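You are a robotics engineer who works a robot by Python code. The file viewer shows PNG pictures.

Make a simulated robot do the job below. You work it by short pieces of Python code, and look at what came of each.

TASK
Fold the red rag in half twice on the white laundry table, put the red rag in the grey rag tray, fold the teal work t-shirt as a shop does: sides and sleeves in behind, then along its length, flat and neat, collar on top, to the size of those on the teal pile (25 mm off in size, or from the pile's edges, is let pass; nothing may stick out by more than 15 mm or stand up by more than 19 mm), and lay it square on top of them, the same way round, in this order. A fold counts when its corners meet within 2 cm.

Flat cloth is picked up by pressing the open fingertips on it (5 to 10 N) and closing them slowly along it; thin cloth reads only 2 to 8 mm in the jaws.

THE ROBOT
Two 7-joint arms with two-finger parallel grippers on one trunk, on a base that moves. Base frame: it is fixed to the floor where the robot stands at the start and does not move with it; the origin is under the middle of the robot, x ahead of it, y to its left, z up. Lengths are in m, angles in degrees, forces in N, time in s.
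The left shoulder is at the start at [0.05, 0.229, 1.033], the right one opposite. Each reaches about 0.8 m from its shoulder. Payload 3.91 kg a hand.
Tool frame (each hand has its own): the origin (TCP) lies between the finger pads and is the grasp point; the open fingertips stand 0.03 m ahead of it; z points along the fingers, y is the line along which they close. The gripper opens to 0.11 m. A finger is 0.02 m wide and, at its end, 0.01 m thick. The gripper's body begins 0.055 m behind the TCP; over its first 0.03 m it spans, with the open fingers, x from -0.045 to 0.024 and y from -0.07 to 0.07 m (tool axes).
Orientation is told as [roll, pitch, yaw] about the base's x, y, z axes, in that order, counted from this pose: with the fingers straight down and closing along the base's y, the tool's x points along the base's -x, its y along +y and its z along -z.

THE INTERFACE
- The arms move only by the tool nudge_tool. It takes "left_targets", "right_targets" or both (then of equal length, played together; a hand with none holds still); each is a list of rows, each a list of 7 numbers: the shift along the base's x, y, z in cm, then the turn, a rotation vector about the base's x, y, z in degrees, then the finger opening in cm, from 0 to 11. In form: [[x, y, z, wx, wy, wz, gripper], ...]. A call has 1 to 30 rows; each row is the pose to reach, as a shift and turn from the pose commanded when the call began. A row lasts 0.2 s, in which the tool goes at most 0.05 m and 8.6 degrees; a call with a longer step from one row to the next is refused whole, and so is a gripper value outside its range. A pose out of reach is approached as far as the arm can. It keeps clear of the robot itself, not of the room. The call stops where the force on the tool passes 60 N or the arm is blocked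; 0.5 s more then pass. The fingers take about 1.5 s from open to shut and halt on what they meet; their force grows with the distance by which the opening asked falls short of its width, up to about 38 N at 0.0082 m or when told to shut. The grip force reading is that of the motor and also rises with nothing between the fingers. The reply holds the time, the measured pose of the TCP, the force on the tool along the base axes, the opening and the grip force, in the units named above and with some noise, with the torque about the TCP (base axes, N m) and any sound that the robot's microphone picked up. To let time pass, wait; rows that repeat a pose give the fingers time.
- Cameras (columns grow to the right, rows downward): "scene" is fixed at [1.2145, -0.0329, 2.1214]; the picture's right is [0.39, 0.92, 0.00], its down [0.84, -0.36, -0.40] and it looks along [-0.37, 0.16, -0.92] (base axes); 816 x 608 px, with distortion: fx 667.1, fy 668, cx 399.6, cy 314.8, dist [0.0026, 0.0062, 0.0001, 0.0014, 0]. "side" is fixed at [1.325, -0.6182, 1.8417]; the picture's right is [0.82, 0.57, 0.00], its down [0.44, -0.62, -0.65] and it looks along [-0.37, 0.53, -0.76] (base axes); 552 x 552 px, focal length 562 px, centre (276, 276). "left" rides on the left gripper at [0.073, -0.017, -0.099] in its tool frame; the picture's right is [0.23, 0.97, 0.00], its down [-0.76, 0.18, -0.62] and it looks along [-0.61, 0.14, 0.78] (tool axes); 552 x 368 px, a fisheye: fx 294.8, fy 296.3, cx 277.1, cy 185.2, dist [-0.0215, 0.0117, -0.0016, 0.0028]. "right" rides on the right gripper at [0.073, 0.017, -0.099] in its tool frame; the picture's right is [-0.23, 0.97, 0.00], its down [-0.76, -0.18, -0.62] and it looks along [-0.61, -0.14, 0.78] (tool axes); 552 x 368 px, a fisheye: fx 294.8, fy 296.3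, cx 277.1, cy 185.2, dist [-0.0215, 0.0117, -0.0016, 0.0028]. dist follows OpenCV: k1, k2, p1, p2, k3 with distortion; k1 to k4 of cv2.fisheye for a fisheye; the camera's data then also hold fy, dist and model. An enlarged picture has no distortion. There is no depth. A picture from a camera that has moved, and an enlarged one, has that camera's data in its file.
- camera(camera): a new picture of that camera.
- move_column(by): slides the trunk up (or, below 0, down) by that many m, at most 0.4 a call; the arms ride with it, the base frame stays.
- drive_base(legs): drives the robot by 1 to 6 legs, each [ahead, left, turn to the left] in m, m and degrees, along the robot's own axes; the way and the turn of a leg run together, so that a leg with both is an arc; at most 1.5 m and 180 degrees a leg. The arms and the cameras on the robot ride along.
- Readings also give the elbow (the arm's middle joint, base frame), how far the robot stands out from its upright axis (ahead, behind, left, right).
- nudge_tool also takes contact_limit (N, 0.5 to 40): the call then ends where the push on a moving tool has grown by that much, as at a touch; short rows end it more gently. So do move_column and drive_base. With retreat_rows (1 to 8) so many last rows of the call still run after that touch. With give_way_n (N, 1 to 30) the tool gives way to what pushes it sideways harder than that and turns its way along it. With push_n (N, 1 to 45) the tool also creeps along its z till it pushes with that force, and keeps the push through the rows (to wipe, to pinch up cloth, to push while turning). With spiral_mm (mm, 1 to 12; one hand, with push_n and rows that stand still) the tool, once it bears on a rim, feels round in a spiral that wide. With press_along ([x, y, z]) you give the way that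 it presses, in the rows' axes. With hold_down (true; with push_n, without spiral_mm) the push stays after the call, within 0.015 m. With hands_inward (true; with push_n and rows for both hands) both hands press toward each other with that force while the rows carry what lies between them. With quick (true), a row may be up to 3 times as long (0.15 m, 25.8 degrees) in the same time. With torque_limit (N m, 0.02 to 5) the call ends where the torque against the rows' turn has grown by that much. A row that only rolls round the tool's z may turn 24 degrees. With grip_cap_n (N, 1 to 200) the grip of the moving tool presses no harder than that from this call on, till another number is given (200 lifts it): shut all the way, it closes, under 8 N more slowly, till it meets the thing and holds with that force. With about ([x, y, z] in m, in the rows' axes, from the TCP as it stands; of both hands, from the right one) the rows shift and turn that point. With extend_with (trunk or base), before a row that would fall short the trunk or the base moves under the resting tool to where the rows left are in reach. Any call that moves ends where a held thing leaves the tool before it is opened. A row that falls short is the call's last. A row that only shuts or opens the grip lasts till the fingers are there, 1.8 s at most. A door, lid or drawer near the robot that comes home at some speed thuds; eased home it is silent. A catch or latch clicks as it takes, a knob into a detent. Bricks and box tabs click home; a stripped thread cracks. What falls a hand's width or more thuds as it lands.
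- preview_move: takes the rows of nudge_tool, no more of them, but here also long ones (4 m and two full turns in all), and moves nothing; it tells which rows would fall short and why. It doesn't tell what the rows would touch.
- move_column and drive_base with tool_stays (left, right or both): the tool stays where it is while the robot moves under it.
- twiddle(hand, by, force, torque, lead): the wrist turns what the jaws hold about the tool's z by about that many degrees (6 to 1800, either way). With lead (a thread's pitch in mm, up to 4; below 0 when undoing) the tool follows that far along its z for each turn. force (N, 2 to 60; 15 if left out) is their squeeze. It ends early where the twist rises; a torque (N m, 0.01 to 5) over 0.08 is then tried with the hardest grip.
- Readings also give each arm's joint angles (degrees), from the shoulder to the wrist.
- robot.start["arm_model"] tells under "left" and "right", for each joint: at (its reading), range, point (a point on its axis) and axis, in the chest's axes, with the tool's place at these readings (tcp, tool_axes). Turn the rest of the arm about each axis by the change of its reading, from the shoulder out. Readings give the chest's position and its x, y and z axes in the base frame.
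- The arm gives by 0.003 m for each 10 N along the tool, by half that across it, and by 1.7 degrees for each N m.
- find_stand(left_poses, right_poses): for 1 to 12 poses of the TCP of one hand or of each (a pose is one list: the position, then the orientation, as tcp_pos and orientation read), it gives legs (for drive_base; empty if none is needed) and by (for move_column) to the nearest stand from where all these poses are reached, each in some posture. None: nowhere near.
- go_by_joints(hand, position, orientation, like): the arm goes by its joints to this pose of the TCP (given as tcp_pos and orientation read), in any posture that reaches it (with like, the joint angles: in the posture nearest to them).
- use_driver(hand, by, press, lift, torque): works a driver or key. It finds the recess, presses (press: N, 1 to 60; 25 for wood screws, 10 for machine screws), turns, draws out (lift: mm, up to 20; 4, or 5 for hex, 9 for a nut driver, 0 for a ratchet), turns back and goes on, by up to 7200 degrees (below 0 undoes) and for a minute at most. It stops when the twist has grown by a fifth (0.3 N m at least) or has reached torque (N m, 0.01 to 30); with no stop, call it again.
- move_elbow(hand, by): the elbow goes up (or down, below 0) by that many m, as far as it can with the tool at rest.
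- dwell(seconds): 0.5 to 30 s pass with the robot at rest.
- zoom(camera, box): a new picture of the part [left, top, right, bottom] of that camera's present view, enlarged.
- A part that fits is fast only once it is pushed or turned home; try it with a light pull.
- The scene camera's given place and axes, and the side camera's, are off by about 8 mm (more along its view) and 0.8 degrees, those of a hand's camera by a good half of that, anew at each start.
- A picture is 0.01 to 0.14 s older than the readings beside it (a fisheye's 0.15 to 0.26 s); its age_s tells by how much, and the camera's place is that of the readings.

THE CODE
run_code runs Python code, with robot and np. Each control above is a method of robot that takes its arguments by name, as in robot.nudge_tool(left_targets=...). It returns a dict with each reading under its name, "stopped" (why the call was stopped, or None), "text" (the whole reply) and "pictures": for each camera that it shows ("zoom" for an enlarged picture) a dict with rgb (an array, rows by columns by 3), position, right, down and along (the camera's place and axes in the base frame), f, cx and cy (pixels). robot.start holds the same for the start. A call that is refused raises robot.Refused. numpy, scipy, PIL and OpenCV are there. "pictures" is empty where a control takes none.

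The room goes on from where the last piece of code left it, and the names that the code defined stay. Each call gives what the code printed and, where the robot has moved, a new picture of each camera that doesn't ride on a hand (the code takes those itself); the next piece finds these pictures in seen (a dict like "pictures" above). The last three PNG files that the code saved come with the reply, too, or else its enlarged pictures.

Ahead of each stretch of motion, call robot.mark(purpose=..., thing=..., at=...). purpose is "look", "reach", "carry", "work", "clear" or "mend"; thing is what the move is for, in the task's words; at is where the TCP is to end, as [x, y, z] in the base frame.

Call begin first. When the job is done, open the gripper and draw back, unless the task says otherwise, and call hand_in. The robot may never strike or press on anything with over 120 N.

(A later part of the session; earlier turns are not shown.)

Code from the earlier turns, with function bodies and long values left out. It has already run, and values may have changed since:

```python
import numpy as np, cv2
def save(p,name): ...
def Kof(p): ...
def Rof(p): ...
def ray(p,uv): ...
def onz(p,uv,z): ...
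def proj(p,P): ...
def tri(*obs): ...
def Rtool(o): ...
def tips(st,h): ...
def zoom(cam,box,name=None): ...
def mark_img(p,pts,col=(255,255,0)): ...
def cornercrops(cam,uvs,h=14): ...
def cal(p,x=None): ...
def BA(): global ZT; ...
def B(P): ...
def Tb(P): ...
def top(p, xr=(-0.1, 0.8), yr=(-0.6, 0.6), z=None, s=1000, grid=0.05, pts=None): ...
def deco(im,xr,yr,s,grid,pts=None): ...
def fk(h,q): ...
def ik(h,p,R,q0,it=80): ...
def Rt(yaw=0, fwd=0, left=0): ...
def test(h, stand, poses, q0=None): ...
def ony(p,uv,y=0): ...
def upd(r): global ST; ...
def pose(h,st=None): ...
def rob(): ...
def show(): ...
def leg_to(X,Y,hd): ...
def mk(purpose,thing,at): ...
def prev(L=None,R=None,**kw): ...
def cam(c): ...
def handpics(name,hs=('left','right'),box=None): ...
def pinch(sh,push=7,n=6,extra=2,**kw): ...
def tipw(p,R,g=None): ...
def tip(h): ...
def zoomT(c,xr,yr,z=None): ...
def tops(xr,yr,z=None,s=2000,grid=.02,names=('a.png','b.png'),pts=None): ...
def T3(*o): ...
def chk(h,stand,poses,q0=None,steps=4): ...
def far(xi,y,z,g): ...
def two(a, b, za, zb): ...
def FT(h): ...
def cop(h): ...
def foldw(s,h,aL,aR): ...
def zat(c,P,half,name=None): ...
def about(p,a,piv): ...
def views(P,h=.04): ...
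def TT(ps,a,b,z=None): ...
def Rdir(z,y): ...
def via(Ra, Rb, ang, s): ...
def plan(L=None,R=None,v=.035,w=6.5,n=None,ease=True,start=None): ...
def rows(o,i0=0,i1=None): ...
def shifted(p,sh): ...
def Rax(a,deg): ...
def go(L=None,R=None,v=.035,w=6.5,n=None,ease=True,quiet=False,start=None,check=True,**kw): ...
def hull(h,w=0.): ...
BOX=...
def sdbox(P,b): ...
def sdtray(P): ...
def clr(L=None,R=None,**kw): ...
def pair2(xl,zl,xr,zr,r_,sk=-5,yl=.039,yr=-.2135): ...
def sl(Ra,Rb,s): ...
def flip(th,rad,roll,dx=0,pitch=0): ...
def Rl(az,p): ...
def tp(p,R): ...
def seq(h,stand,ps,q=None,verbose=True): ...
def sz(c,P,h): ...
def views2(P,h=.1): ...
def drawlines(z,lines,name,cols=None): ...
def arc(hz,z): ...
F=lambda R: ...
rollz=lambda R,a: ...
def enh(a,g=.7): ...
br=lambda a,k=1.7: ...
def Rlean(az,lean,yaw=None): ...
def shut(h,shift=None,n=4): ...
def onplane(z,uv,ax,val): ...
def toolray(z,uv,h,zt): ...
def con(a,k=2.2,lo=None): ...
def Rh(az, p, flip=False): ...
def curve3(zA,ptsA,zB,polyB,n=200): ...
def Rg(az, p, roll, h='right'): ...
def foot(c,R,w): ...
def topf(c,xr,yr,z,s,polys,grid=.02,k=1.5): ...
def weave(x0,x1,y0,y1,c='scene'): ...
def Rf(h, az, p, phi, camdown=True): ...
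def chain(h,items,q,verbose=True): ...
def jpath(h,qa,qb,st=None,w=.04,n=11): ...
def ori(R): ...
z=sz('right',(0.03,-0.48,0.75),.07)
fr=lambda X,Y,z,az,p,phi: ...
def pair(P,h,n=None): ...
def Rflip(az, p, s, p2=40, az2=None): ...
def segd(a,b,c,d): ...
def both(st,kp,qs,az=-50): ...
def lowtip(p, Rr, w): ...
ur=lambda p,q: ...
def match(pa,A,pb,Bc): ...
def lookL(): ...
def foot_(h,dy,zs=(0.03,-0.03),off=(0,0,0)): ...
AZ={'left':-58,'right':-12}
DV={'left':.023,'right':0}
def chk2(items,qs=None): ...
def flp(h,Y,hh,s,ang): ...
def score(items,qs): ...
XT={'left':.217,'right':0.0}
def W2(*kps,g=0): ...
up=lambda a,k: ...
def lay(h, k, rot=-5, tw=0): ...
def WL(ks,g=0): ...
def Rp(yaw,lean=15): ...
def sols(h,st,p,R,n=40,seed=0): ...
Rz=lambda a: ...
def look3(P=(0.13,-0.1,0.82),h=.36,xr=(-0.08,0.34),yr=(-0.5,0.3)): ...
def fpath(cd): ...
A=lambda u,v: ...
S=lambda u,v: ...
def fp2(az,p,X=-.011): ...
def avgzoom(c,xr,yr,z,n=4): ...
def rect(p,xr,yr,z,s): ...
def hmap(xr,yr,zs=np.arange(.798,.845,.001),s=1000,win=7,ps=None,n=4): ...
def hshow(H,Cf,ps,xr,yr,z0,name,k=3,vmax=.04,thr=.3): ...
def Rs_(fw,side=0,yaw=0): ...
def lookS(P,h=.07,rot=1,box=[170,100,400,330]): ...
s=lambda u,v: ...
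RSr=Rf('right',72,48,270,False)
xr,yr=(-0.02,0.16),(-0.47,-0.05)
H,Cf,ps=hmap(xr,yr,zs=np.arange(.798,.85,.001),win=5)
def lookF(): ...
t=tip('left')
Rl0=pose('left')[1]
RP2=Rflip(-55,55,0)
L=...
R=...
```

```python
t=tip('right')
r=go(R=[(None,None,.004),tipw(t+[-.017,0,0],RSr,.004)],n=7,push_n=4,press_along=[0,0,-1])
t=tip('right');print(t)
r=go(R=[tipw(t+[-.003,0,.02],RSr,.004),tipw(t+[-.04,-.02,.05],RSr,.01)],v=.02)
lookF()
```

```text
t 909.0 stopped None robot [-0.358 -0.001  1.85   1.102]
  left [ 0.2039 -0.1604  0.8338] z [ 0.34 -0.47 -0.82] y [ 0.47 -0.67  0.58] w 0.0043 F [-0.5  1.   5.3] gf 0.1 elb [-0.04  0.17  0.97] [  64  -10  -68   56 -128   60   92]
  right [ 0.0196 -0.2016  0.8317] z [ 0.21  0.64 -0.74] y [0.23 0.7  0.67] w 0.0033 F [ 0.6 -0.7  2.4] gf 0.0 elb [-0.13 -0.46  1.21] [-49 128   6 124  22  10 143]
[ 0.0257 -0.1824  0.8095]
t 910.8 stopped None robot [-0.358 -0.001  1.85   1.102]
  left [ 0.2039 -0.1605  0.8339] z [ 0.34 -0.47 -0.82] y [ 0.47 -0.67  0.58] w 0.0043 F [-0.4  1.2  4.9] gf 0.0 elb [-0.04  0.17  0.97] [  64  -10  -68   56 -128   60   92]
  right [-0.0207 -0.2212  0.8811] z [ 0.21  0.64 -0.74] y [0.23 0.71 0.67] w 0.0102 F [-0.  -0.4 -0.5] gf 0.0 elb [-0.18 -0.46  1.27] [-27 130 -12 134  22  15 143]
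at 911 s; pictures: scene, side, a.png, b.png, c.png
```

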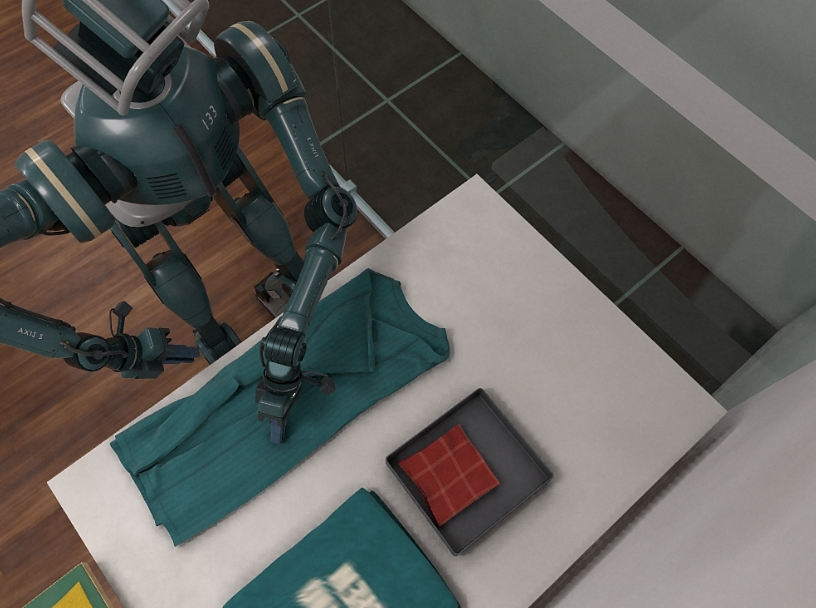

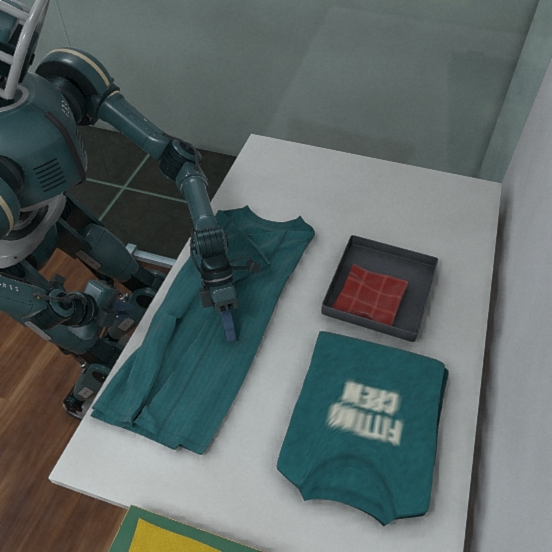

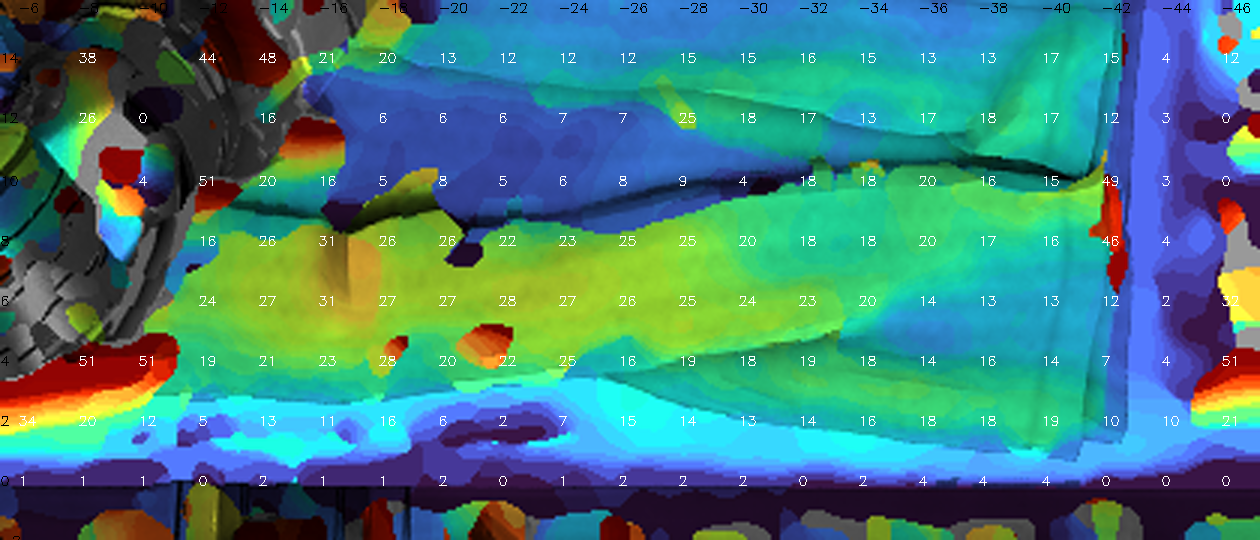

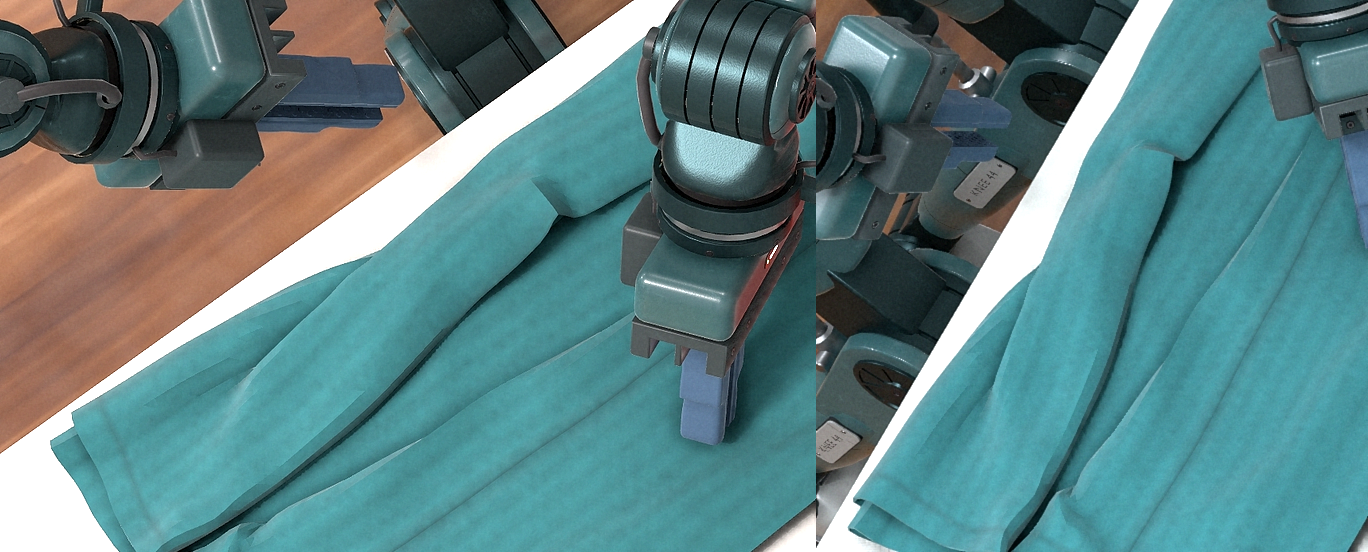

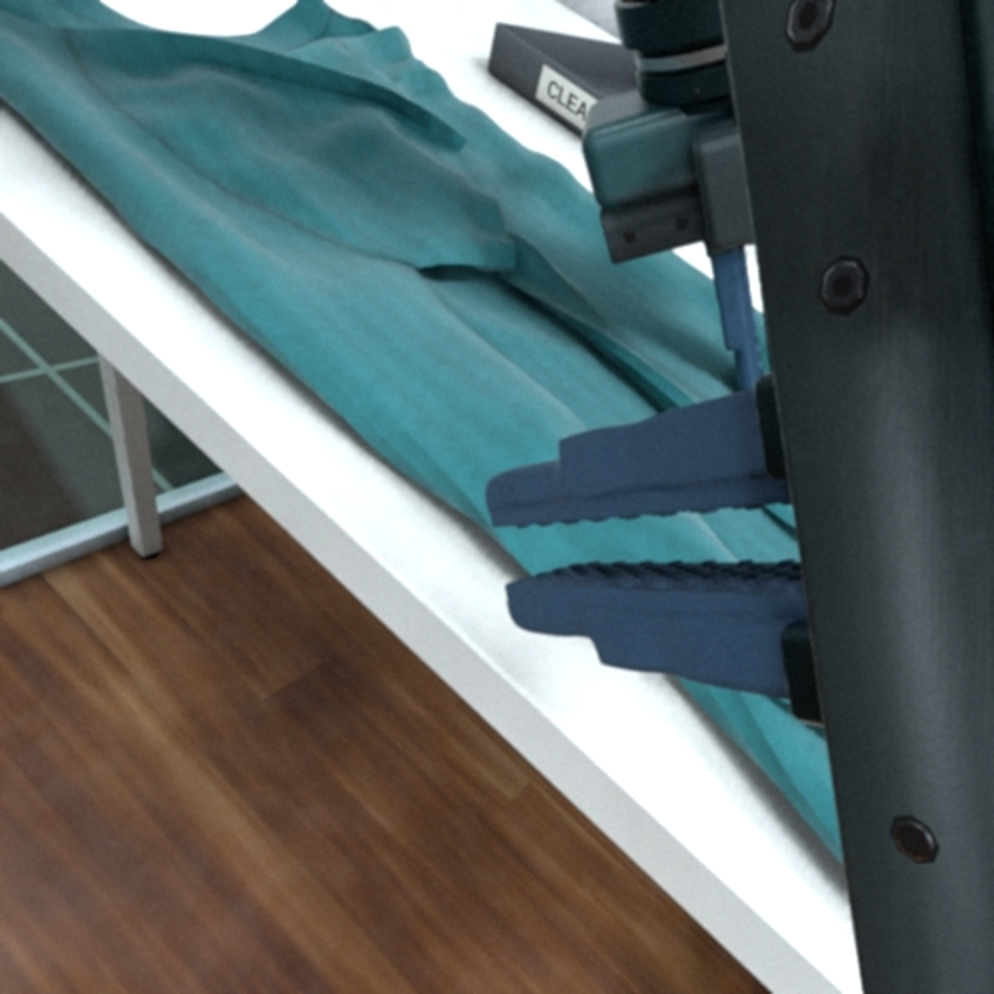

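```python
import time, inspect
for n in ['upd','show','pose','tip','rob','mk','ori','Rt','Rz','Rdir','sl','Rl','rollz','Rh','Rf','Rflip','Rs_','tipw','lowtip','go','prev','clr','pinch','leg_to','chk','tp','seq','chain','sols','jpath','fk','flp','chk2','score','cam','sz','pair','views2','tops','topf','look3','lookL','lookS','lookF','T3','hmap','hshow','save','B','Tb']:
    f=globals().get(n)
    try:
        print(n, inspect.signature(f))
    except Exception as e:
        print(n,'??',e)
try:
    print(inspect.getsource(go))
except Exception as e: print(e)
show()
```

```text
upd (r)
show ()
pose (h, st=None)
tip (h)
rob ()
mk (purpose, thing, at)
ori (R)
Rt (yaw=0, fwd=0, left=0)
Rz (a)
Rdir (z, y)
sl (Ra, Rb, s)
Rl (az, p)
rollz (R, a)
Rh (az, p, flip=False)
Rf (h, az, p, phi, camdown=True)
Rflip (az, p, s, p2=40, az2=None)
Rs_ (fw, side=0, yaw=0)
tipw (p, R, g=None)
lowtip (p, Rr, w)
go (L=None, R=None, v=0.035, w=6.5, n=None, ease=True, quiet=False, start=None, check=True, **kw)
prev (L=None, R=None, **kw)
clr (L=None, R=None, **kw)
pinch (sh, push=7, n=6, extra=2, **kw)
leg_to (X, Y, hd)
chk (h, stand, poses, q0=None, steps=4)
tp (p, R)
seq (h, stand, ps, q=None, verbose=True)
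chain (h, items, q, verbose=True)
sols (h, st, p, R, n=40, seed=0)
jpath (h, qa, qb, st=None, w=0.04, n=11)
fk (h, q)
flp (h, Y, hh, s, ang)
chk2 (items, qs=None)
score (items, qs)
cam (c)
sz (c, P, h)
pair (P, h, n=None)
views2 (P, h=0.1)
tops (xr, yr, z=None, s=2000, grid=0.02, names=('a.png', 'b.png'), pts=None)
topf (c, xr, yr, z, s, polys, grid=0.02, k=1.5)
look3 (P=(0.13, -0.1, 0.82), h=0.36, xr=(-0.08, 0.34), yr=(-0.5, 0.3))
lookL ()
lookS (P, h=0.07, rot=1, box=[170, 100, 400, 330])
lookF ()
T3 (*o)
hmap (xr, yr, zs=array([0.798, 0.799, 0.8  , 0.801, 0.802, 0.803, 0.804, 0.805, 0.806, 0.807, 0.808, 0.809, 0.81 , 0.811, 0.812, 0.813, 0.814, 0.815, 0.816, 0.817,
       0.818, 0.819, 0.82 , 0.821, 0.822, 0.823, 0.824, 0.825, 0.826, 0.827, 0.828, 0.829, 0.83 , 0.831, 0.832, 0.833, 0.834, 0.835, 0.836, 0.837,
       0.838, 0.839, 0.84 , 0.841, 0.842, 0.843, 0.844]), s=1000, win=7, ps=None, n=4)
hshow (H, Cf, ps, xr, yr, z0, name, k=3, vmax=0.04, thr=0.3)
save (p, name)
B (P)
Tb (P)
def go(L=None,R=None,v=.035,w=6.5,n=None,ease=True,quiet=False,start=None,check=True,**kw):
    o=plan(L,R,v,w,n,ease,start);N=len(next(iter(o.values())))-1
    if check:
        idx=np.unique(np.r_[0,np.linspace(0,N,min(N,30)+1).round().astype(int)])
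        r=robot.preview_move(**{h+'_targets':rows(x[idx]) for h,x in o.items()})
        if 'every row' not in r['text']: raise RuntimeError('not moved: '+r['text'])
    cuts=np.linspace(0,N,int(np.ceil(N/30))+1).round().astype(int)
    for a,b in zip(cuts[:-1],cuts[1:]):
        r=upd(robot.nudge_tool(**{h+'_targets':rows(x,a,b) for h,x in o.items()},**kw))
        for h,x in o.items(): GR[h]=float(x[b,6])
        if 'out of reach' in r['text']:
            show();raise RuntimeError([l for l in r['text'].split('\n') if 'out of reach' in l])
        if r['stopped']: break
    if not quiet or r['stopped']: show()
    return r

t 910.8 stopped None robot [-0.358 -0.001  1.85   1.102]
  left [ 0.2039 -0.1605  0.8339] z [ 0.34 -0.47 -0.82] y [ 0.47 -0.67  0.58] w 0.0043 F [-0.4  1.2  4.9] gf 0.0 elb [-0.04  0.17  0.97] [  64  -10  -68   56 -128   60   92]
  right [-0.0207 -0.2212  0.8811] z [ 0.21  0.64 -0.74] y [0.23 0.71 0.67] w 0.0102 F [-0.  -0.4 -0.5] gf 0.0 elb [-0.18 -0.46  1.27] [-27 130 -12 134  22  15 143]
at 911 s; pictures: none, as the robot has not moved
```

```python
look3()
```

```text
at 911 s; pictures: a.png, b.png
```

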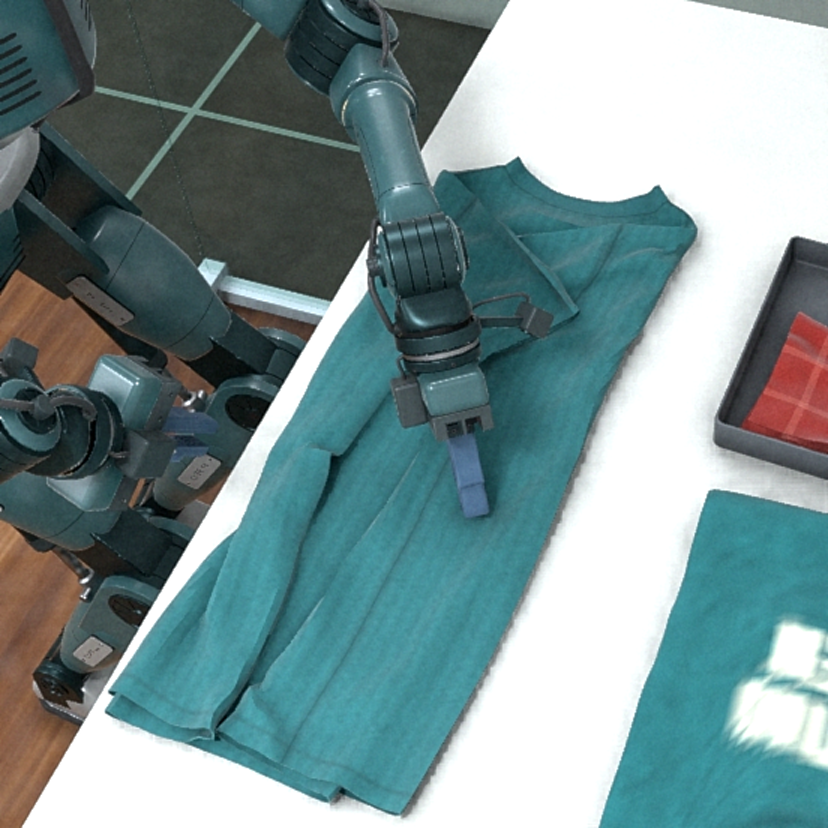

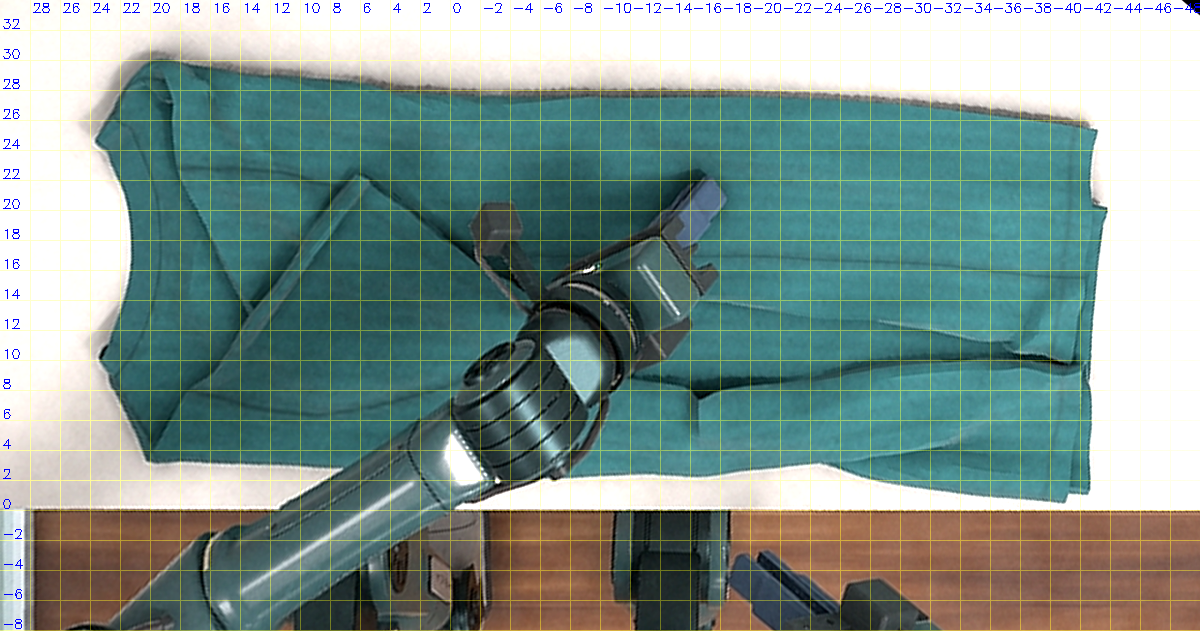

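```python
xr=(-0.02,0.32);yr=(-0.46,-0.02)
H,Cf,ps=hmap(xr,yr,zs=np.arange(.798,.85,.001),win=5);hshow(H,Cf,ps,xr,yr,ZT,'a.png',vmax=.05,k=2.5)
z=sz('side',(0.53,-0.28,0.83),.22);save(up(br(z['rgb'],1.4),1.5),'b.png')
print(BOX.keys(), AZ,XT,DV)
```

```text
Traceback (most recent call last):
  File "code412", line 2, in <module>
    H,Cf,ps=hmap(xr,yr,zs=np.arange(.798,.85,.001),win=5);hshow(H,Cf,ps,xr,yr,ZT,'a.png',vmax=.05,k=2.5)
                                                          ~~~~~^^^^^^^^^^^^^^^^^^^^^^^^^^^^^^^^^^^^^^^^^
  File "code387", line 19, in hshow
    s=H.shape[0]/(xr[1]-xr[0]);g=rect(ps[0],xr,yr,cv2.medianBlur(H.astype(np.float32),5),s)[...,1];g=np.clip(g/np.median(g)*.8,0,1.2)
                                 ~~~~^^^^^^^^^^^^^^^^^^^^^^^^^^^^^^^^^^^^^^^^^^^^^^^^^^^^^^
  File "code387", line 7, in rect
    uv=np.array(proj(cal(p),B(np.c_[XX.ravel(),YY.ravel(),np.broadcast_to(z,XX.shape).ravel()]))).reshape(-1,2).astype(np.float32)
                                                          ~~~~~~~~~~~~~~~^^^^^^^^^^^^
ValueError: operands could not be broadcast together with remapped shapes [original->remapped]: (340,440)  and requested shape (340,439)
at 911 s; pictures: 2578_zoom.png, 2579_zoom.png, 2580_zoom.png
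```

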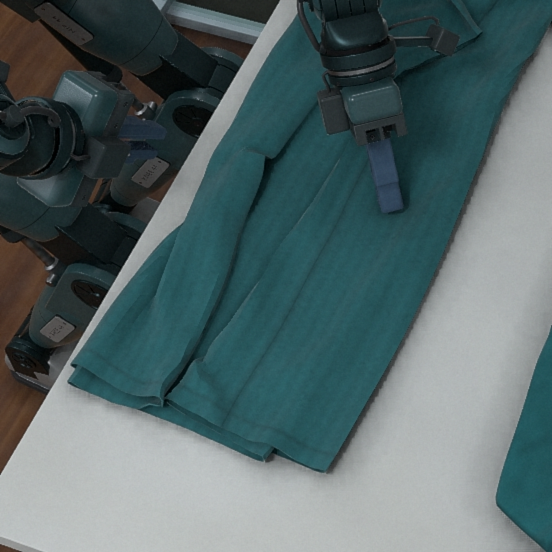

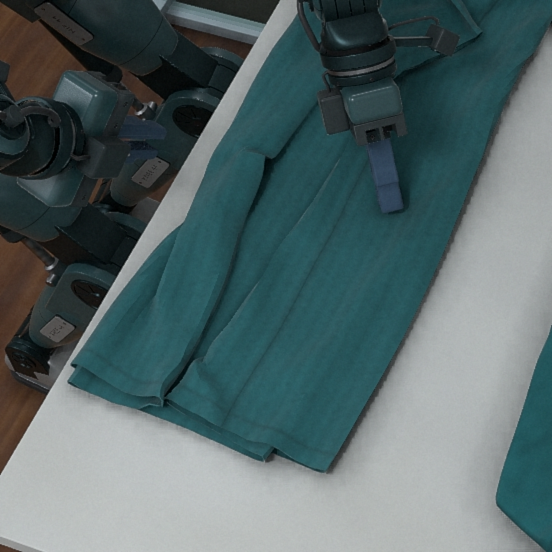

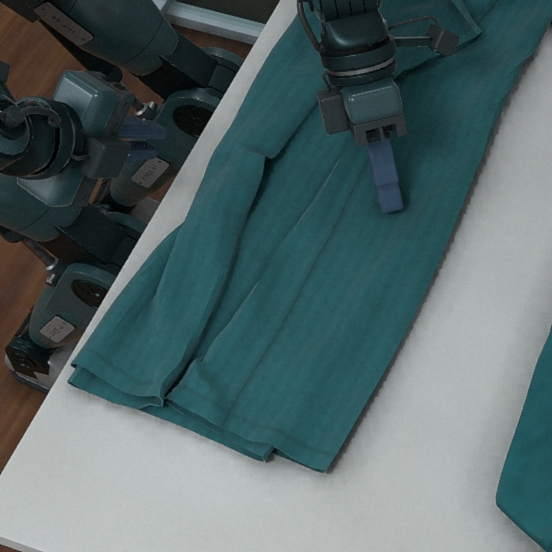

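```python
xr=(-0.02,0.3);yr=(-0.45,-0.05)
H,Cf,ps=hmap(xr,yr,zs=np.arange(.798,.85,.001),win=5)
try: hshow(H,Cf,ps,xr,yr,ZT,'a.png',vmax=.05,k=3)
except Exception as e: print(e)
z=sz('side',(0.53,-0.28,0.83),.22);save(up(br(z['rgb'],1.4),1.5),'b.png')
print(BOX, AZ,XT,DV)
```

```text
{'pile': ((0.399, 0.675), (-0.46, -0.1), (0.79, 0.832)), 'wall': ((0.775, 2), (-2, 2), (0, 2.5)), 'glass': ((-2, 2), (0.58, 2), (0, 2.5)), 'cart': ((0.18, 0.9), (-1.3, -0.567), (0, 0.845)), 'slab': ((0, 0.745), (-0.556, 0.56), (0.769, np.float64(0.7980097838946587))), 'legR': ((0.025, 0.08), (-0.55, -0.49), (0, 0.78)), 'legL': ((0.025, 0.08), (0.49, 0.55), (0, 0.78))} {'left': -58, 'right': -12} {'left': 0.217, 'right': 0.0} {'left': 0.023, 'right': 0}
at 911 s; pictures: a.png, b.png
```

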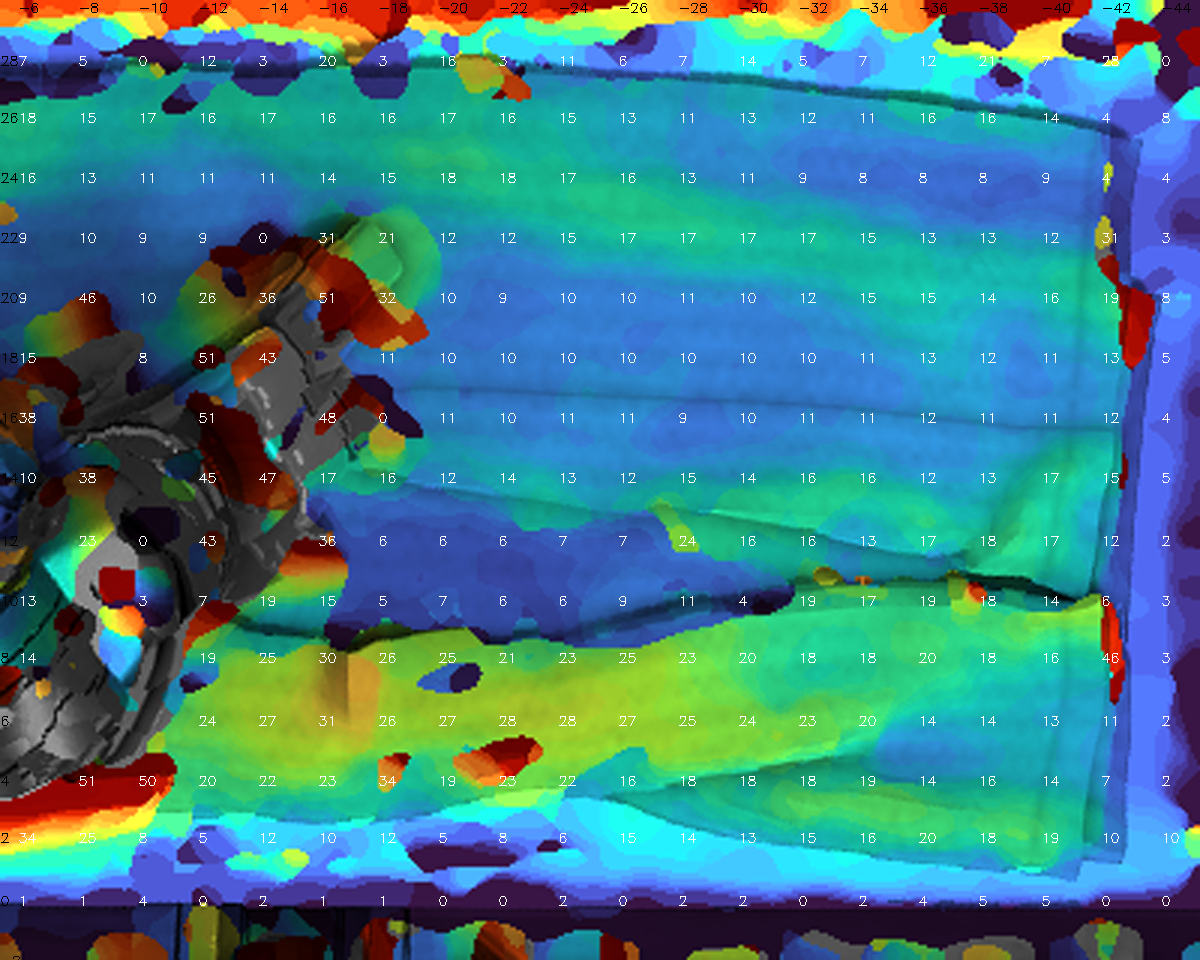

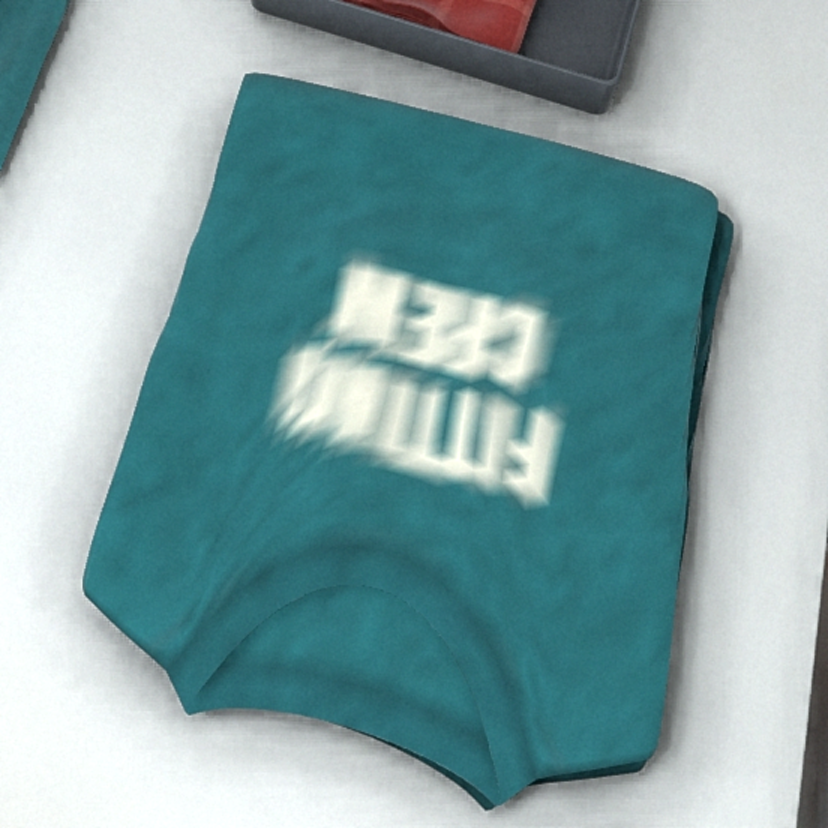

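```python
RG0=Rflip(-12,30,0);print(RG0.round(2))
for st in [(-0.45,0.08,0,1.0),(-0.5,0.08,0,1.1)]:
  for roll in (0,180):
    S=sols('right',st,(-0.002,0.18,0.81),rollz(RG0,roll),n=30)
    print(st,roll)
    for m,q,el in S[:7]: print('   ',round(m),q.round(),el.round(2))
```

```text
[[ 0.21  0.49  0.85]
 [ 0.98 -0.1  -0.18]
 [-0.    0.87 -0.5 ]]
(-0.45, 0.08, 0, 1.0) 0
    8 [  95.  -15. -108.   97.   43. -106. -145.] [-0.11 -0.05  1.02]
    4 [ 33. -19. -65.  97. 142. 109. -30.] [-0.24 -0.03  0.76]
    4 [  36.  -18.  -67.   97.  -35. -111.  152.] [-0.23 -0.04  0.77]
    4 [ 33. -19. -65.  98. 141. 109. -30.] [-0.24 -0.03  0.76]
    4 [ 33. -19. -65.  98. 141. 109. -30.] [-0.24 -0.03  0.76]
    4 [  36.  -18.  -67.   97.  -35. -111.  153.] [-0.22 -0.04  0.77]
    4 [  36.  -18.  -67.   97.  -35. -111.  153.] [-0.22 -0.04  0.77]
(-0.45, 0.08, 0, 1.0) 180
    7 [  99.  -16. -110.   97.   48. -103.   38.] [-0.11 -0.05  1.04]
    5 [  34.  -18.  -66.   97.  -37. -110.  -29.] [-0.23 -0.04  0.77]
    5 [  35.  -18.  -66.   97.  -36. -110.  -28.] [-0.23 -0.04  0.77]
    5 [  35.  -18.  -67.   97.  -36. -110.  -28.] [-0.23 -0.04  0.77]
    4 [  33.  -19.  -65.   98.  -39. -109.  -30.] [-0.24 -0.03  0.76]
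    4 [  33.  -19.  -65.   97.  -39. -109.  -30.] [-0.24 -0.03  0.76]
    4 [  33.  -19.  -65.   97.  -39. -109.  -30.] [-0.24 -0.03  0.76]
(-0.5, 0.08, 0, 1.1) 0
    11 [  75.  -12. -110.   82.   22.  -98. -154.] [-0.16 -0.06  1.02]
    10 [ 35. -13. -70.  82. 150.  95. -14.] [-0.27 -0.06  0.86]
    9 [ 33. -14. -67.  82. -34. -94. 163.] [-0.28 -0.06  0.85]
    8 [ 31. -15. -65.  82. 143.  92. -18.] [-0.29 -0.05  0.85]
    8 [ 30. -15. -64.  82. -38. -92. 161.] [-0.3  -0.05  0.85]
    8 [ 34. -13. -68.  82. -33. -94. 164.] [-0.28 -0.06  0.86]
    7 [ 28. -16. -62.  82. 140.  91. -20.] [-0.3  -0.05  0.85]
(-0.5, 0.08, 0, 1.1) 180
    14 [  54.   -9.  -89.   82.   -6. -101.    5.] [-0.2  -0.08  0.92]
    14 [  49.   -9.  -83.   82.  -13. -100.   -1.] [-0.22 -0.08  0.9 ]
    11 [ 37. -12. -71.  82. -28. -96. -12.] [-0.26 -0.07  0.87]
    9 [ 32. -14. -66.  82. 145.  93. 163.] [-0.29 -0.06  0.85]
    7 [ 28. -16. -62.  82. -40. -91. -21.] [-0.3  -0.05  0.85]
    7 [ 28. -16. -62.  82. -40. -90. -21.] [-0.31 -0.05  0.84]
    6 [  84.  -17. -119.   82.   35.  -93.   35.] [-0.16 -0.04  1.06]
at 911 s; pictures: none, as the robot has not moved
```

```python
import linecache
ks=sorted([k for k in linecache.cache if k.startswith('code')],key=lambda s:int(s[4:]))
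print(ks[:3],ks[-3:],len(ks))
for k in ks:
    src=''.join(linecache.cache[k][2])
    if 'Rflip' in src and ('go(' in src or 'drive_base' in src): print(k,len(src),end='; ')
```

```text
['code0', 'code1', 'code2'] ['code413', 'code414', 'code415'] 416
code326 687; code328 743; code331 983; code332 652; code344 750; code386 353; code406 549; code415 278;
at 911 s; pictures: none, as the robot has not moved
```

```python
import itertools
TH9=9.;C0=np.array([-0.032,0.185,ZT])
U={'left':0.235,'right':0.033};AZ={'left':-58,'right':-15};ROLL={'left':0,'right':0}
def fp(h,v,hh,s,du=0):
    Rs=Rz(TH9);p=C0+Rs@np.array([U[h]+du,v,0])+[0,0,hh]
    return p,rollz(Rs@Rflip(AZ[h],30,s,p2=38 if h=='left' else 25),ROLL[h])
def runpath(bx,by,hd,cz,qR,qL,verbose=False):
    S0=(bx,by,hd,cz);Rs=Rz(TH9)
    def S(dv): d=Rs@np.array([0,dv,0]);return (bx+d[0],by+d[1],hd,cz)
    items=[(S0,(-.045,.012,0)),(S0,(-.07,.06,.25)),(S0,(-.095,.07,.5)),(S(-.40),(-.495,.07,.5)),(S(-.40),(-.54,.115,.65)),(S(-.40),(-.575,.07,.78)),(S(-.40),(-.59,.035,.88))]
    qs={'left':qL,'right':qR};E=0;M={'left':99,'right':99};D=9;EY=-9
    for st,kp in items:
        pts=[];o=[]
        for h in ('left','right'):
            e,m,qs[h],el=chk(h,st,[tp(*fp(h,*kp))],q0=qs[h],steps=3);P,_,pp,_=fk(h,qs[h]);pts.append([pp[3],pp[5],P]);E=max(E,e);M[h]=min(M[h],m)
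            if h=='left': EY=max(EY,el[0,1])
            o.append(f"{h[0]} e{e:.3f} m{m:.0f} {qs[h].round().astype(int)} el{el[0].round(2)}")
        d=min(segd(pts[0][i],pts[0][i+1],pts[1][j],pts[1][j+1]) for i in(0,1) for j in(0,1));D=min(D,d)
        if verbose: print(np.round(st,2),kp,*o,round(d,3))
    return E,M['left'],M['right'],D,EY
qL0=np.array([64,10,-68,56,-128,60,92.])
t0=time.time()
for bx,by,hd,cz in itertools.product((-.47,-.53),(0.05,0.10),(0,8),(1.0,1.1)):
    st=(bx,by,hd,cz);row=[]
    e,m,qL,_=chk('left',st,[tp(*fp('left',-.045,.02,0))],q0=qL0,steps=6)
    for roll,q0 in ((0,[75,-12,-110,82,22,-98,-154]),(0,[35,-13,-70,82,150,95,-14]),(180,[54,-9,-89,82,-6,-101,5])):
        ROLL['right']=roll
        e,m,qR,_=chk('right',st,[tp(*fp('right',-.045,.012,0))],q0=q0,steps=4)
        row.append(np.round(runpath(bx,by,hd,cz,qR,qL),3).tolist())
    print(st,*row)
print(time.time()-t0)
```

```text
(-0.47, 0.05, 0, 1.0) [0.062, 3.0, 12.725, 0.145, 0.44] [0.062, 3.0, 3.0, 0.145, 0.44] [0.062, 3.0, 4.73, 0.145, 0.44]
(-0.47, 0.05, 0, 1.1) [0.067, 3.0, 13.761, 0.161, 0.422] [0.067, 3.0, 3.0, 0.166, 0.422] [0.067, 3.0, 14.183, 0.161, 0.422]
(-0.47, 0.05, 8, 1.0) [0.097, 3.0, 7.43, 0.153, 0.413] [0.097, 3.0, 3.0, 0.153, 0.413] [0.097, 3.0, 3.333, 0.153, 0.413]
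(-0.47, 0.05, 8, 1.1) [0.102, 3.0, 13.324, 0.156, 0.39] [0.102, 3.0, 3.0, 0.159, 0.39] [0.102, 3.0, 9.056, 0.156, 0.39]
(-0.47, 0.1, 0, 1.0) [0.089, 3.0, 9.612, 0.156, 0.467] [0.089, 3.0, 3.0, 0.155, 0.467] [0.089, 3.0, 4.004, 0.156, 0.467]
(-0.47, 0.1, 0, 1.1) [0.094, 3.0, 15.117, 0.161, 0.45] [0.094, 3.0, 3.0, 0.165, 0.45] [0.094, 3.0, 13.629, 0.161, 0.45]
(-0.47, 0.1, 8, 1.0) [0.128, 3.0, 3.013, 0.157, 0.44] [0.128, 3.0, 3.0, 0.153, 0.44] [0.128, 3.0, 3.01, 0.157, 0.44]
(-0.47, 0.1, 8, 1.1) [0.132, 3.0, 8.944, 0.161, 0.418] [0.132, 3.0, 3.0, 0.164, 0.418] [0.132, 3.0, 8.658, 0.161, 0.418]
(-0.53, 0.05, 0, 1.0) [0.096, 3.0, 11.922, 0.134, 0.385] [0.096, 3.0, 3.0, 0.133, 0.385] [0.096, 3.0, 14.634, 0.134, 0.385]
(-0.53, 0.05, 0, 1.1) [0.102, 3.0, 14.086, 0.139, 0.355] [0.102, 3.0, 3.0, 0.149, 0.355] [0.102, 3.0, 17.986, 0.139, 0.355]
(-0.53, 0.05, 8, 1.0) [0.13, 3.0, 15.312, 0.135, 0.341] [0.13, 3.0, 3.0, 0.134, 0.341] [0.13, 3.0, 9.069, 0.135, 0.341]
(-0.53, 0.05, 8, 1.1) [0.135, 3.0, 20.006, 0.143, 0.301] [0.135, 3.0, 3.0, 0.145, 0.301] [0.135, 3.0, 18.479, 0.143, 0.301]
(-0.53, 0.1, 0, 1.0) [0.12, 3.0, 13.777, 0.136, 0.412] [0.12, 3.0, 3.0, 0.135, 0.412] [0.12, 3.0, 13.848, 0.136, 0.412]
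(-0.53, 0.1, 0, 1.1) [0.125, 3.0, 18.524, 0.143, 0.383] [0.125, 3.0, 3.0, 0.146, 0.383] [0.125, 3.0, 23.247, 0.143, 0.383]
(-0.53, 0.1, 8, 1.0) [0.158, 3.0, 14.697, 0.147, 0.368] [0.158, 3.0, 3.0, 0.142, 0.368] [0.158, 3.0, 8.542, 0.147, 0.368]
(-0.53, 0.1, 8, 1.1) [0.163, 3.0, 19.358, 0.155, 0.326] [0.163, 3.0, 3.0, 0.155, 0.326] [0.163, 3.0, 18.155, 0.155, 0.326]
5.0840277671813965
at 911 s; pictures: none, as the robot has not moved
```

```python
ROLL['right']=0
st=(-.45,.05,0,1.05)
e,m,qL,_=chk('left',st,[tp(*fp('left',-.045,.02,0))],q0=qL0,steps=6)
e,m,qR,_=chk('right',st,[tp(*fp('right',-.045,.012,0))],q0=[75,-12,-110,82,22,-98,-154],steps=4)
print(runpath(*st,qR,qL,True))
```

```text
[-0.45  0.05  0.    1.05] (-0.045, 0.012, 0) l e0.000 m59 [ 52  36 -50  77 -95  41  58] el[-0.19  0.45  0.9 ] r e0.000 m12 [  83   -9 -109   99   27 -103 -152] el[-0.1  -0.11  1.01] 0.196
[-0.45  0.05  0.    1.05] (-0.07, 0.06, 0.25) l e0.000 m48 [  72   29  -65   78 -116   64   69] el[-0.13  0.42  0.97] r e0.000 m13 [  77    4  -99  114   11 -102 -123] el[-0.1  -0.18  0.98] 0.197
[-0.45  0.05  0.    1.05] (-0.095, 0.07, 0.5) l e0.000 m33 [  84   14  -79   68 -127   82   62] el[-0.1   0.34  1.02] r e0.000 m16 [ 65  13 -95 120 -12 -99 -91] el[-0.12 -0.23  0.92] 0.192
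[-0.39 -0.35  0.    1.05] (-0.495, 0.07, 0.5) l e0.000 m33 [  84   14  -79   68 -127   82   62] el[-0.03 -0.06  1.02] r e0.000 m16 [ 65  13 -95 120 -12 -99 -91] el[-0.06 -0.62  0.92] 0.192
[-0.39 -0.35  0.    1.05] (-0.54, 0.115, 0.65) l e0.000 m16 [  93   -7  -83   38 -124   90   44] el[-0.03 -0.18  1.07] r e0.000 m15 [ 62  22 -79 129  -2 -96 -79] el[-0.08 -0.67  0.91] 0.177
[-0.39 -0.35  0.    1.05] (-0.575, 0.07, 0.78) l e0.025 m3 [  89  -20  -90   22 -127   87   33] el[-0.05 -0.24  1.05] r e0.000 m13 [ 50  32 -73 131  -2 -83 -62] el[-0.12 -0.72  0.88] 0.166
[-0.39 -0.35  0.    1.05] (-0.59, 0.035, 0.88) l e0.052 m3 [  84  -20  -90   25 -136   88   29] el[-0.05 -0.24  1.02] r e0.000 m14 [ 42  37 -68 130  -3 -72 -49] el[-0.16 -0.74  0.86] 0.163
(np.float64(0.05242255881643368), np.float64(3.0), np.float64(11.651351943164642), np.float64(0.16252336000041048), np.float64(0.4500841852134027))
at 911 s; pictures: none, as the robot has not moved
```

```python
def runpath(bx,by,hd,cz,qR,qL,verbose=False,ride=.42,ex=(0,0,0)):
    S0=(bx,by,hd,cz);Rs=Rz(TH9)
    def S(dv,k=0): d=Rs@np.array([0,dv,0]);return (bx+d[0]+k*ex[0],by+d[1]+k*ex[1],hd+k*ex[2],cz)
    items=[(S0,(-.045,.012,0)),(S0,(-.07,.06,.25)),(S0,(-.095,.07,.5)),(S(-ride,1),(-.095-ride,.115,.5)),(S(-ride,1),(-.55,.10,.62)),(S(-ride,1),(-.575,.07,.72)),(S(-ride,1),(-.59,.04,.8))]
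    qs={'left':qL,'right':qR};E=0;M={'left':99,'right':99};D=9;EY=-9
    for st,kp in items:
        pts=[];o=[]
        for h in ('left','right'):
            e,m,qs[h],el=chk(h,st,[tp(*fp(h,*kp))],q0=qs[h],steps=3);P,_,pp,_=fk(h,qs[h]);pts.append([pp[3],pp[5],P]);E=max(E,e);M[h]=min(M[h],m)
            if h=='left': EY=max(EY,el[0,1])
            o.append(f"{h[0]} e{e:.3f} m{m:.0f} {qs[h].round().astype(int)} el{el[0].round(2)}")
        d=min(segd(pts[0][i],pts[0][i+1],pts[1][j],pts[1][j+1]) for i in(0,1) for j in(0,1));D=min(D,d)
        if verbose: print(np.round(st,2),kp,*o,round(d,3))
    return E,M['left'],M['right'],D,EY
res=[]
for bx,by,hd,cz in itertools.product((-.40,-.44,-.48),(-0.06,-0.02,0.02),(-8,0,8),(1.0,1.08)):
    st=(bx,by,hd,cz)
    e,m,qL,_=chk('left',st,[tp(*fp('left',-.045,.02,0))],q0=qL0,steps=6)
    for roll,q0 in ((0,[75,-12,-110,82,22,-98,-154]),):
        ROLL['right']=roll
        e,m,qR,_=chk('right',st,[tp(*fp('right',-.045,.012,0))],q0=q0,steps=4)
        r=runpath(bx,by,hd,cz,qR,qL);res.append((min(r[1],r[2])-1000*r[0],st,np.round(r,3).tolist()))
for r in sorted(res,key=lambda x:-x[0])[:12]: print(r[1:])
```

```text
((-0.4, 0.02, 0, 1.0), [0.0, 12.718, 4.818, 0.175, 0.471])
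((-0.4, -0.02, 8, 1.0), [0.0, 5.56, 4.663, 0.163, 0.421])
((-0.4, 0.02, 0, 1.08), [0.0, 11.78, 4.379, 0.188, 0.462])
((-0.4, -0.02, 8, 1.08), [0.0, 4.344, 4.38, 0.178, 0.409])
((-0.44, -0.02, 0, 1.08), [0.0, 10.723, 3.772, 0.175, 0.406])
((-0.44, 0.02, -8, 1.08), [0.0, 19.798, 3.689, 0.185, 0.457])
((-0.4, 0.02, -8, 1.08), [0.0, 14.352, 3.407, 0.192, 0.483])
((-0.44, -0.02, 0, 1.0), [0.0, 12.397, 3.367, 0.157, 0.418])
((-0.44, 0.02, -8, 1.0), [0.0, 14.733, 3.136, 0.17, 0.467])
((-0.4, -0.02, 0, 1.08), [0.0, 18.727, 3.066, 0.189, 0.435])
((-0.4, -0.06, 8, 1.08), [0.0, 13.614, 3.0, 0.182, 0.378])
((-0.44, -0.06, 8, 1.0), [0.004, 3.0, 3.754, 0.137, 0.363])
at 911 s; pictures: none, as the robot has not moved
```

```python
PR={'left':30,'right':20}
def fp(h,v,hh,s,du=0):
    Rs=Rz(TH9);p=C0+Rs@np.array([U[h]+du,v,0])+[0,0,hh]
    if h=='left': return p,Rs@Rflip(AZ[h],30,s,p2=38)
    # right: rolls about its own axis, pitched a little down
    az=AZ[h]*(1-2*s);pt=PR[h]*(1-.4*np.sin(np.pi*s))
    A=Rl(az,pt)
    if A[1,0]<0: A=rollz(A,180)
    return p,Rs@rollz(A,180*s+ROLL[h])
AZ['right']=-12;PR['right']=30
for s in (0,.5,1): print(fp('right',0,0,s)[1].round(2).tolist(),(Rz(9)@Rflip(-12,30,s,p2=30)).round(2).tolist())
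res=[]
for az,pr,bx,by,hd,cz in itertools.product((-8,5),(18,),(-.40,-.44,-.48),(-0.02,0.02,.06),(-8,0),(1.0,1.08)):
    st=(bx,by,hd,cz);AZ['right']=az;PR['right']=pr
    e,m,qL,_=chk('left',st,[tp(*fp('left',-.045,.02,0))],q0=qL0,steps=6)
    for roll,q0 in ((0,[75,-12,-110,82,22,-98,-154]),):
        ROLL['right']=roll
        e,m,qR,_=chk('right',st,[tp(*fp('right',-.045,.012,0))],q0=q0,steps=4)
        r=runpath(bx,by,hd,cz,qR,qL);res.append((min(r[1],r[2])-1000*r[0],az,st,np.round(r,3).tolist()))
for r in sorted(res,key=lambda x:-x[0])[:12]: print(r[1:])
```

```text
[[0.05, 0.5, 0.86], [1.0, -0.03, -0.05], [0.0, 0.87, -0.5]] [[0.05, 0.5, 0.86], [1.0, -0.03, -0.05], [-0.0, 0.87, -0.5]]
[[0.31, 0.16, 0.94], [0.05, -0.99, 0.15], [0.95, 0.0, -0.31]] [[0.21, 0.16, 0.97], [0.03, -0.99, 0.15], [0.98, -0.0, -0.21]]
[[0.36, -0.47, 0.81], [-0.93, -0.18, 0.31], [0.0, -0.87, -0.5]] [[0.36, -0.47, 0.81], [-0.93, -0.18, 0.31], [0.0, -0.87, -0.5]]
(5, (-0.4, 0.06, -8, 1.08), [0.0, 15.105, 12.799, 0.193, 0.507])
(5, (-0.44, 0.02, -8, 1.0), [0.0, 14.733, 10.744, 0.175, 0.467])
(5, (-0.44, -0.02, 0, 1.0), [0.0, 12.397, 9.924, 0.166, 0.418])
(5, (-0.44, -0.02, 0, 1.08), [0.0, 10.723, 9.745, 0.185, 0.406])
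(5, (-0.44, 0.02, -8, 1.08), [0.0, 19.798, 9.599, 0.19, 0.457])
(-8, (-0.44, 0.06, -8, 1.0), [0.0, 8.802, 10.032, 0.17, 0.49])
(5, (-0.44, 0.06, -8, 1.0), [0.0, 8.802, 16.235, 0.169, 0.49])
(5, (-0.4, 0.02, -8, 1.0), [0.0, 10.38, 8.571, 0.19, 0.491])
(5, (-0.4, 0.02, -8, 1.08), [0.0, 14.352, 8.399, 0.193, 0.483])
(5, (-0.4, 0.06, -8, 1.0), [0.0, 11.323, 8.254, 0.188, 0.514])
(5, (-0.4, -0.02, 0, 1.08), [0.0, 18.727, 7.151, 0.193, 0.435])
(-8, (-0.4, 0.06, -8, 1.08), [0.0, 15.105, 7.095, 0.193, 0.507])
at 911 s; pictures: none, as the robot has not moved
```

```python
za=sz('scene',(0.07,-0.19,0.82),.09);zb=sz('side',(0.07,-0.19,0.82),.09);save(np.hstack([br(za['rgb'][:552],1.9),br(zb['rgb'],1.9)]),'a.png')
cr=cam('right');cl=cam('left');save(np.hstack([br(np.rot90(cr['rgb'],1),2),br(np.rot90(cl['rgb'],1),1.6)]),'b.png')
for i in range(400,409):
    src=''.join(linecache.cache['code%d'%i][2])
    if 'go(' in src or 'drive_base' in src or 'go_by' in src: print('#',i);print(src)
```

```text
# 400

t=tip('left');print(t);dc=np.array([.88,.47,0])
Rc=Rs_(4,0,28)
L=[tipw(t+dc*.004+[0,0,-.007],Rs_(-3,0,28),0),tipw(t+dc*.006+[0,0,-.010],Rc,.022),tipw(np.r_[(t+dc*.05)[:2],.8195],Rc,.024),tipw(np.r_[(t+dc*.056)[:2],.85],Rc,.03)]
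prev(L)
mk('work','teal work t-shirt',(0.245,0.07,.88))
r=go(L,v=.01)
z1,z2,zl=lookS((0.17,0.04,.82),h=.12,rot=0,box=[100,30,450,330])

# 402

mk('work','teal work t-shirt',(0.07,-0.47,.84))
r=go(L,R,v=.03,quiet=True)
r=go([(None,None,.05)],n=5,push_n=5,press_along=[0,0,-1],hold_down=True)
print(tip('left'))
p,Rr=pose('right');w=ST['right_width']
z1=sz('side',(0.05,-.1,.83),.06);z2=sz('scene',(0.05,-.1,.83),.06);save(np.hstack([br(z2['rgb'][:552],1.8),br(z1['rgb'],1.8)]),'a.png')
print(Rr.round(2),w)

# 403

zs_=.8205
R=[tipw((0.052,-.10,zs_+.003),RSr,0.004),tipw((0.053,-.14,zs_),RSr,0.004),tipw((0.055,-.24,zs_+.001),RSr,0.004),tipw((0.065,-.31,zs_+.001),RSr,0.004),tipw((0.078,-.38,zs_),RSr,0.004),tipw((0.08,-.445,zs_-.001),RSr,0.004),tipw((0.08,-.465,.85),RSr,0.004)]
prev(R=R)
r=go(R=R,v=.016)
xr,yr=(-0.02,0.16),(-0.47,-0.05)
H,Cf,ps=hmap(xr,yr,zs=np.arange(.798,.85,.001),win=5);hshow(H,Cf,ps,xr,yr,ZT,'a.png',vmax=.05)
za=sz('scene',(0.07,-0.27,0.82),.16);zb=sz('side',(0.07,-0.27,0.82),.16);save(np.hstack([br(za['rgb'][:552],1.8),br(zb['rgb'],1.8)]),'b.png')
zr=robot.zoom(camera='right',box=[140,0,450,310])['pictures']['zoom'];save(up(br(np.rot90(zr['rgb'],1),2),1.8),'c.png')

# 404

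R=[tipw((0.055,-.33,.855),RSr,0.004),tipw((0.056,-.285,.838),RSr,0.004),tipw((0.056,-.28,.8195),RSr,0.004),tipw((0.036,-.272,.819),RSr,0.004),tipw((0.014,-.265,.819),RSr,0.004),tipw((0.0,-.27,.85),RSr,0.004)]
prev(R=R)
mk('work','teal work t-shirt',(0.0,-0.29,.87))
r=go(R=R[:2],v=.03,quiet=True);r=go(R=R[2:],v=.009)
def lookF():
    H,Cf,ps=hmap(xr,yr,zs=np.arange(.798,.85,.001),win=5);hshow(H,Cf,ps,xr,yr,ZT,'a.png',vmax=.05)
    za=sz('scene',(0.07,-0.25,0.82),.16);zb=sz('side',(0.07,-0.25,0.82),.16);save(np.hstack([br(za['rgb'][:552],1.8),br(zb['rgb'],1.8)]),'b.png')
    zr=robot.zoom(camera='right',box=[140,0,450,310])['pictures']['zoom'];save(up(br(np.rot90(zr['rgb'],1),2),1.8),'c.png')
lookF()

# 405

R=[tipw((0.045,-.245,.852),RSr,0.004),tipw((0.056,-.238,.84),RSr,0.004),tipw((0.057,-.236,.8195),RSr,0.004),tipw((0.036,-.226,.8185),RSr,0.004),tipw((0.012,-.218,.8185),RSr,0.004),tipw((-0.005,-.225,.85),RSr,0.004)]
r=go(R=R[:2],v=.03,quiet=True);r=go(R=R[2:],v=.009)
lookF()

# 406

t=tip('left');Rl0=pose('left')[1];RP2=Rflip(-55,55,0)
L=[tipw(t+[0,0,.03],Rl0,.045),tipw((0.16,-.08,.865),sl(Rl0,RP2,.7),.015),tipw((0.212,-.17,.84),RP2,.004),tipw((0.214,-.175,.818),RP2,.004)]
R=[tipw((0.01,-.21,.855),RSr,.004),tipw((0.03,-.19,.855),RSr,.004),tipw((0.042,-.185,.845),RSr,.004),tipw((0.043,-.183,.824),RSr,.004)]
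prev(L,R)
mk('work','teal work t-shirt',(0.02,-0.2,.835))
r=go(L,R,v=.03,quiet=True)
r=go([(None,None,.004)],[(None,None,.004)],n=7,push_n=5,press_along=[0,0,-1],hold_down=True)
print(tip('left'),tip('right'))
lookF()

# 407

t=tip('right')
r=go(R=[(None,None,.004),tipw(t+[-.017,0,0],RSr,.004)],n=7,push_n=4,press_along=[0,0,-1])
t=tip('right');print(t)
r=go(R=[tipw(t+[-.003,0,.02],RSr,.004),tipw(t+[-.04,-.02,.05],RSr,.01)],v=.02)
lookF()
at 911 s; pictures: a.png, b.png
```

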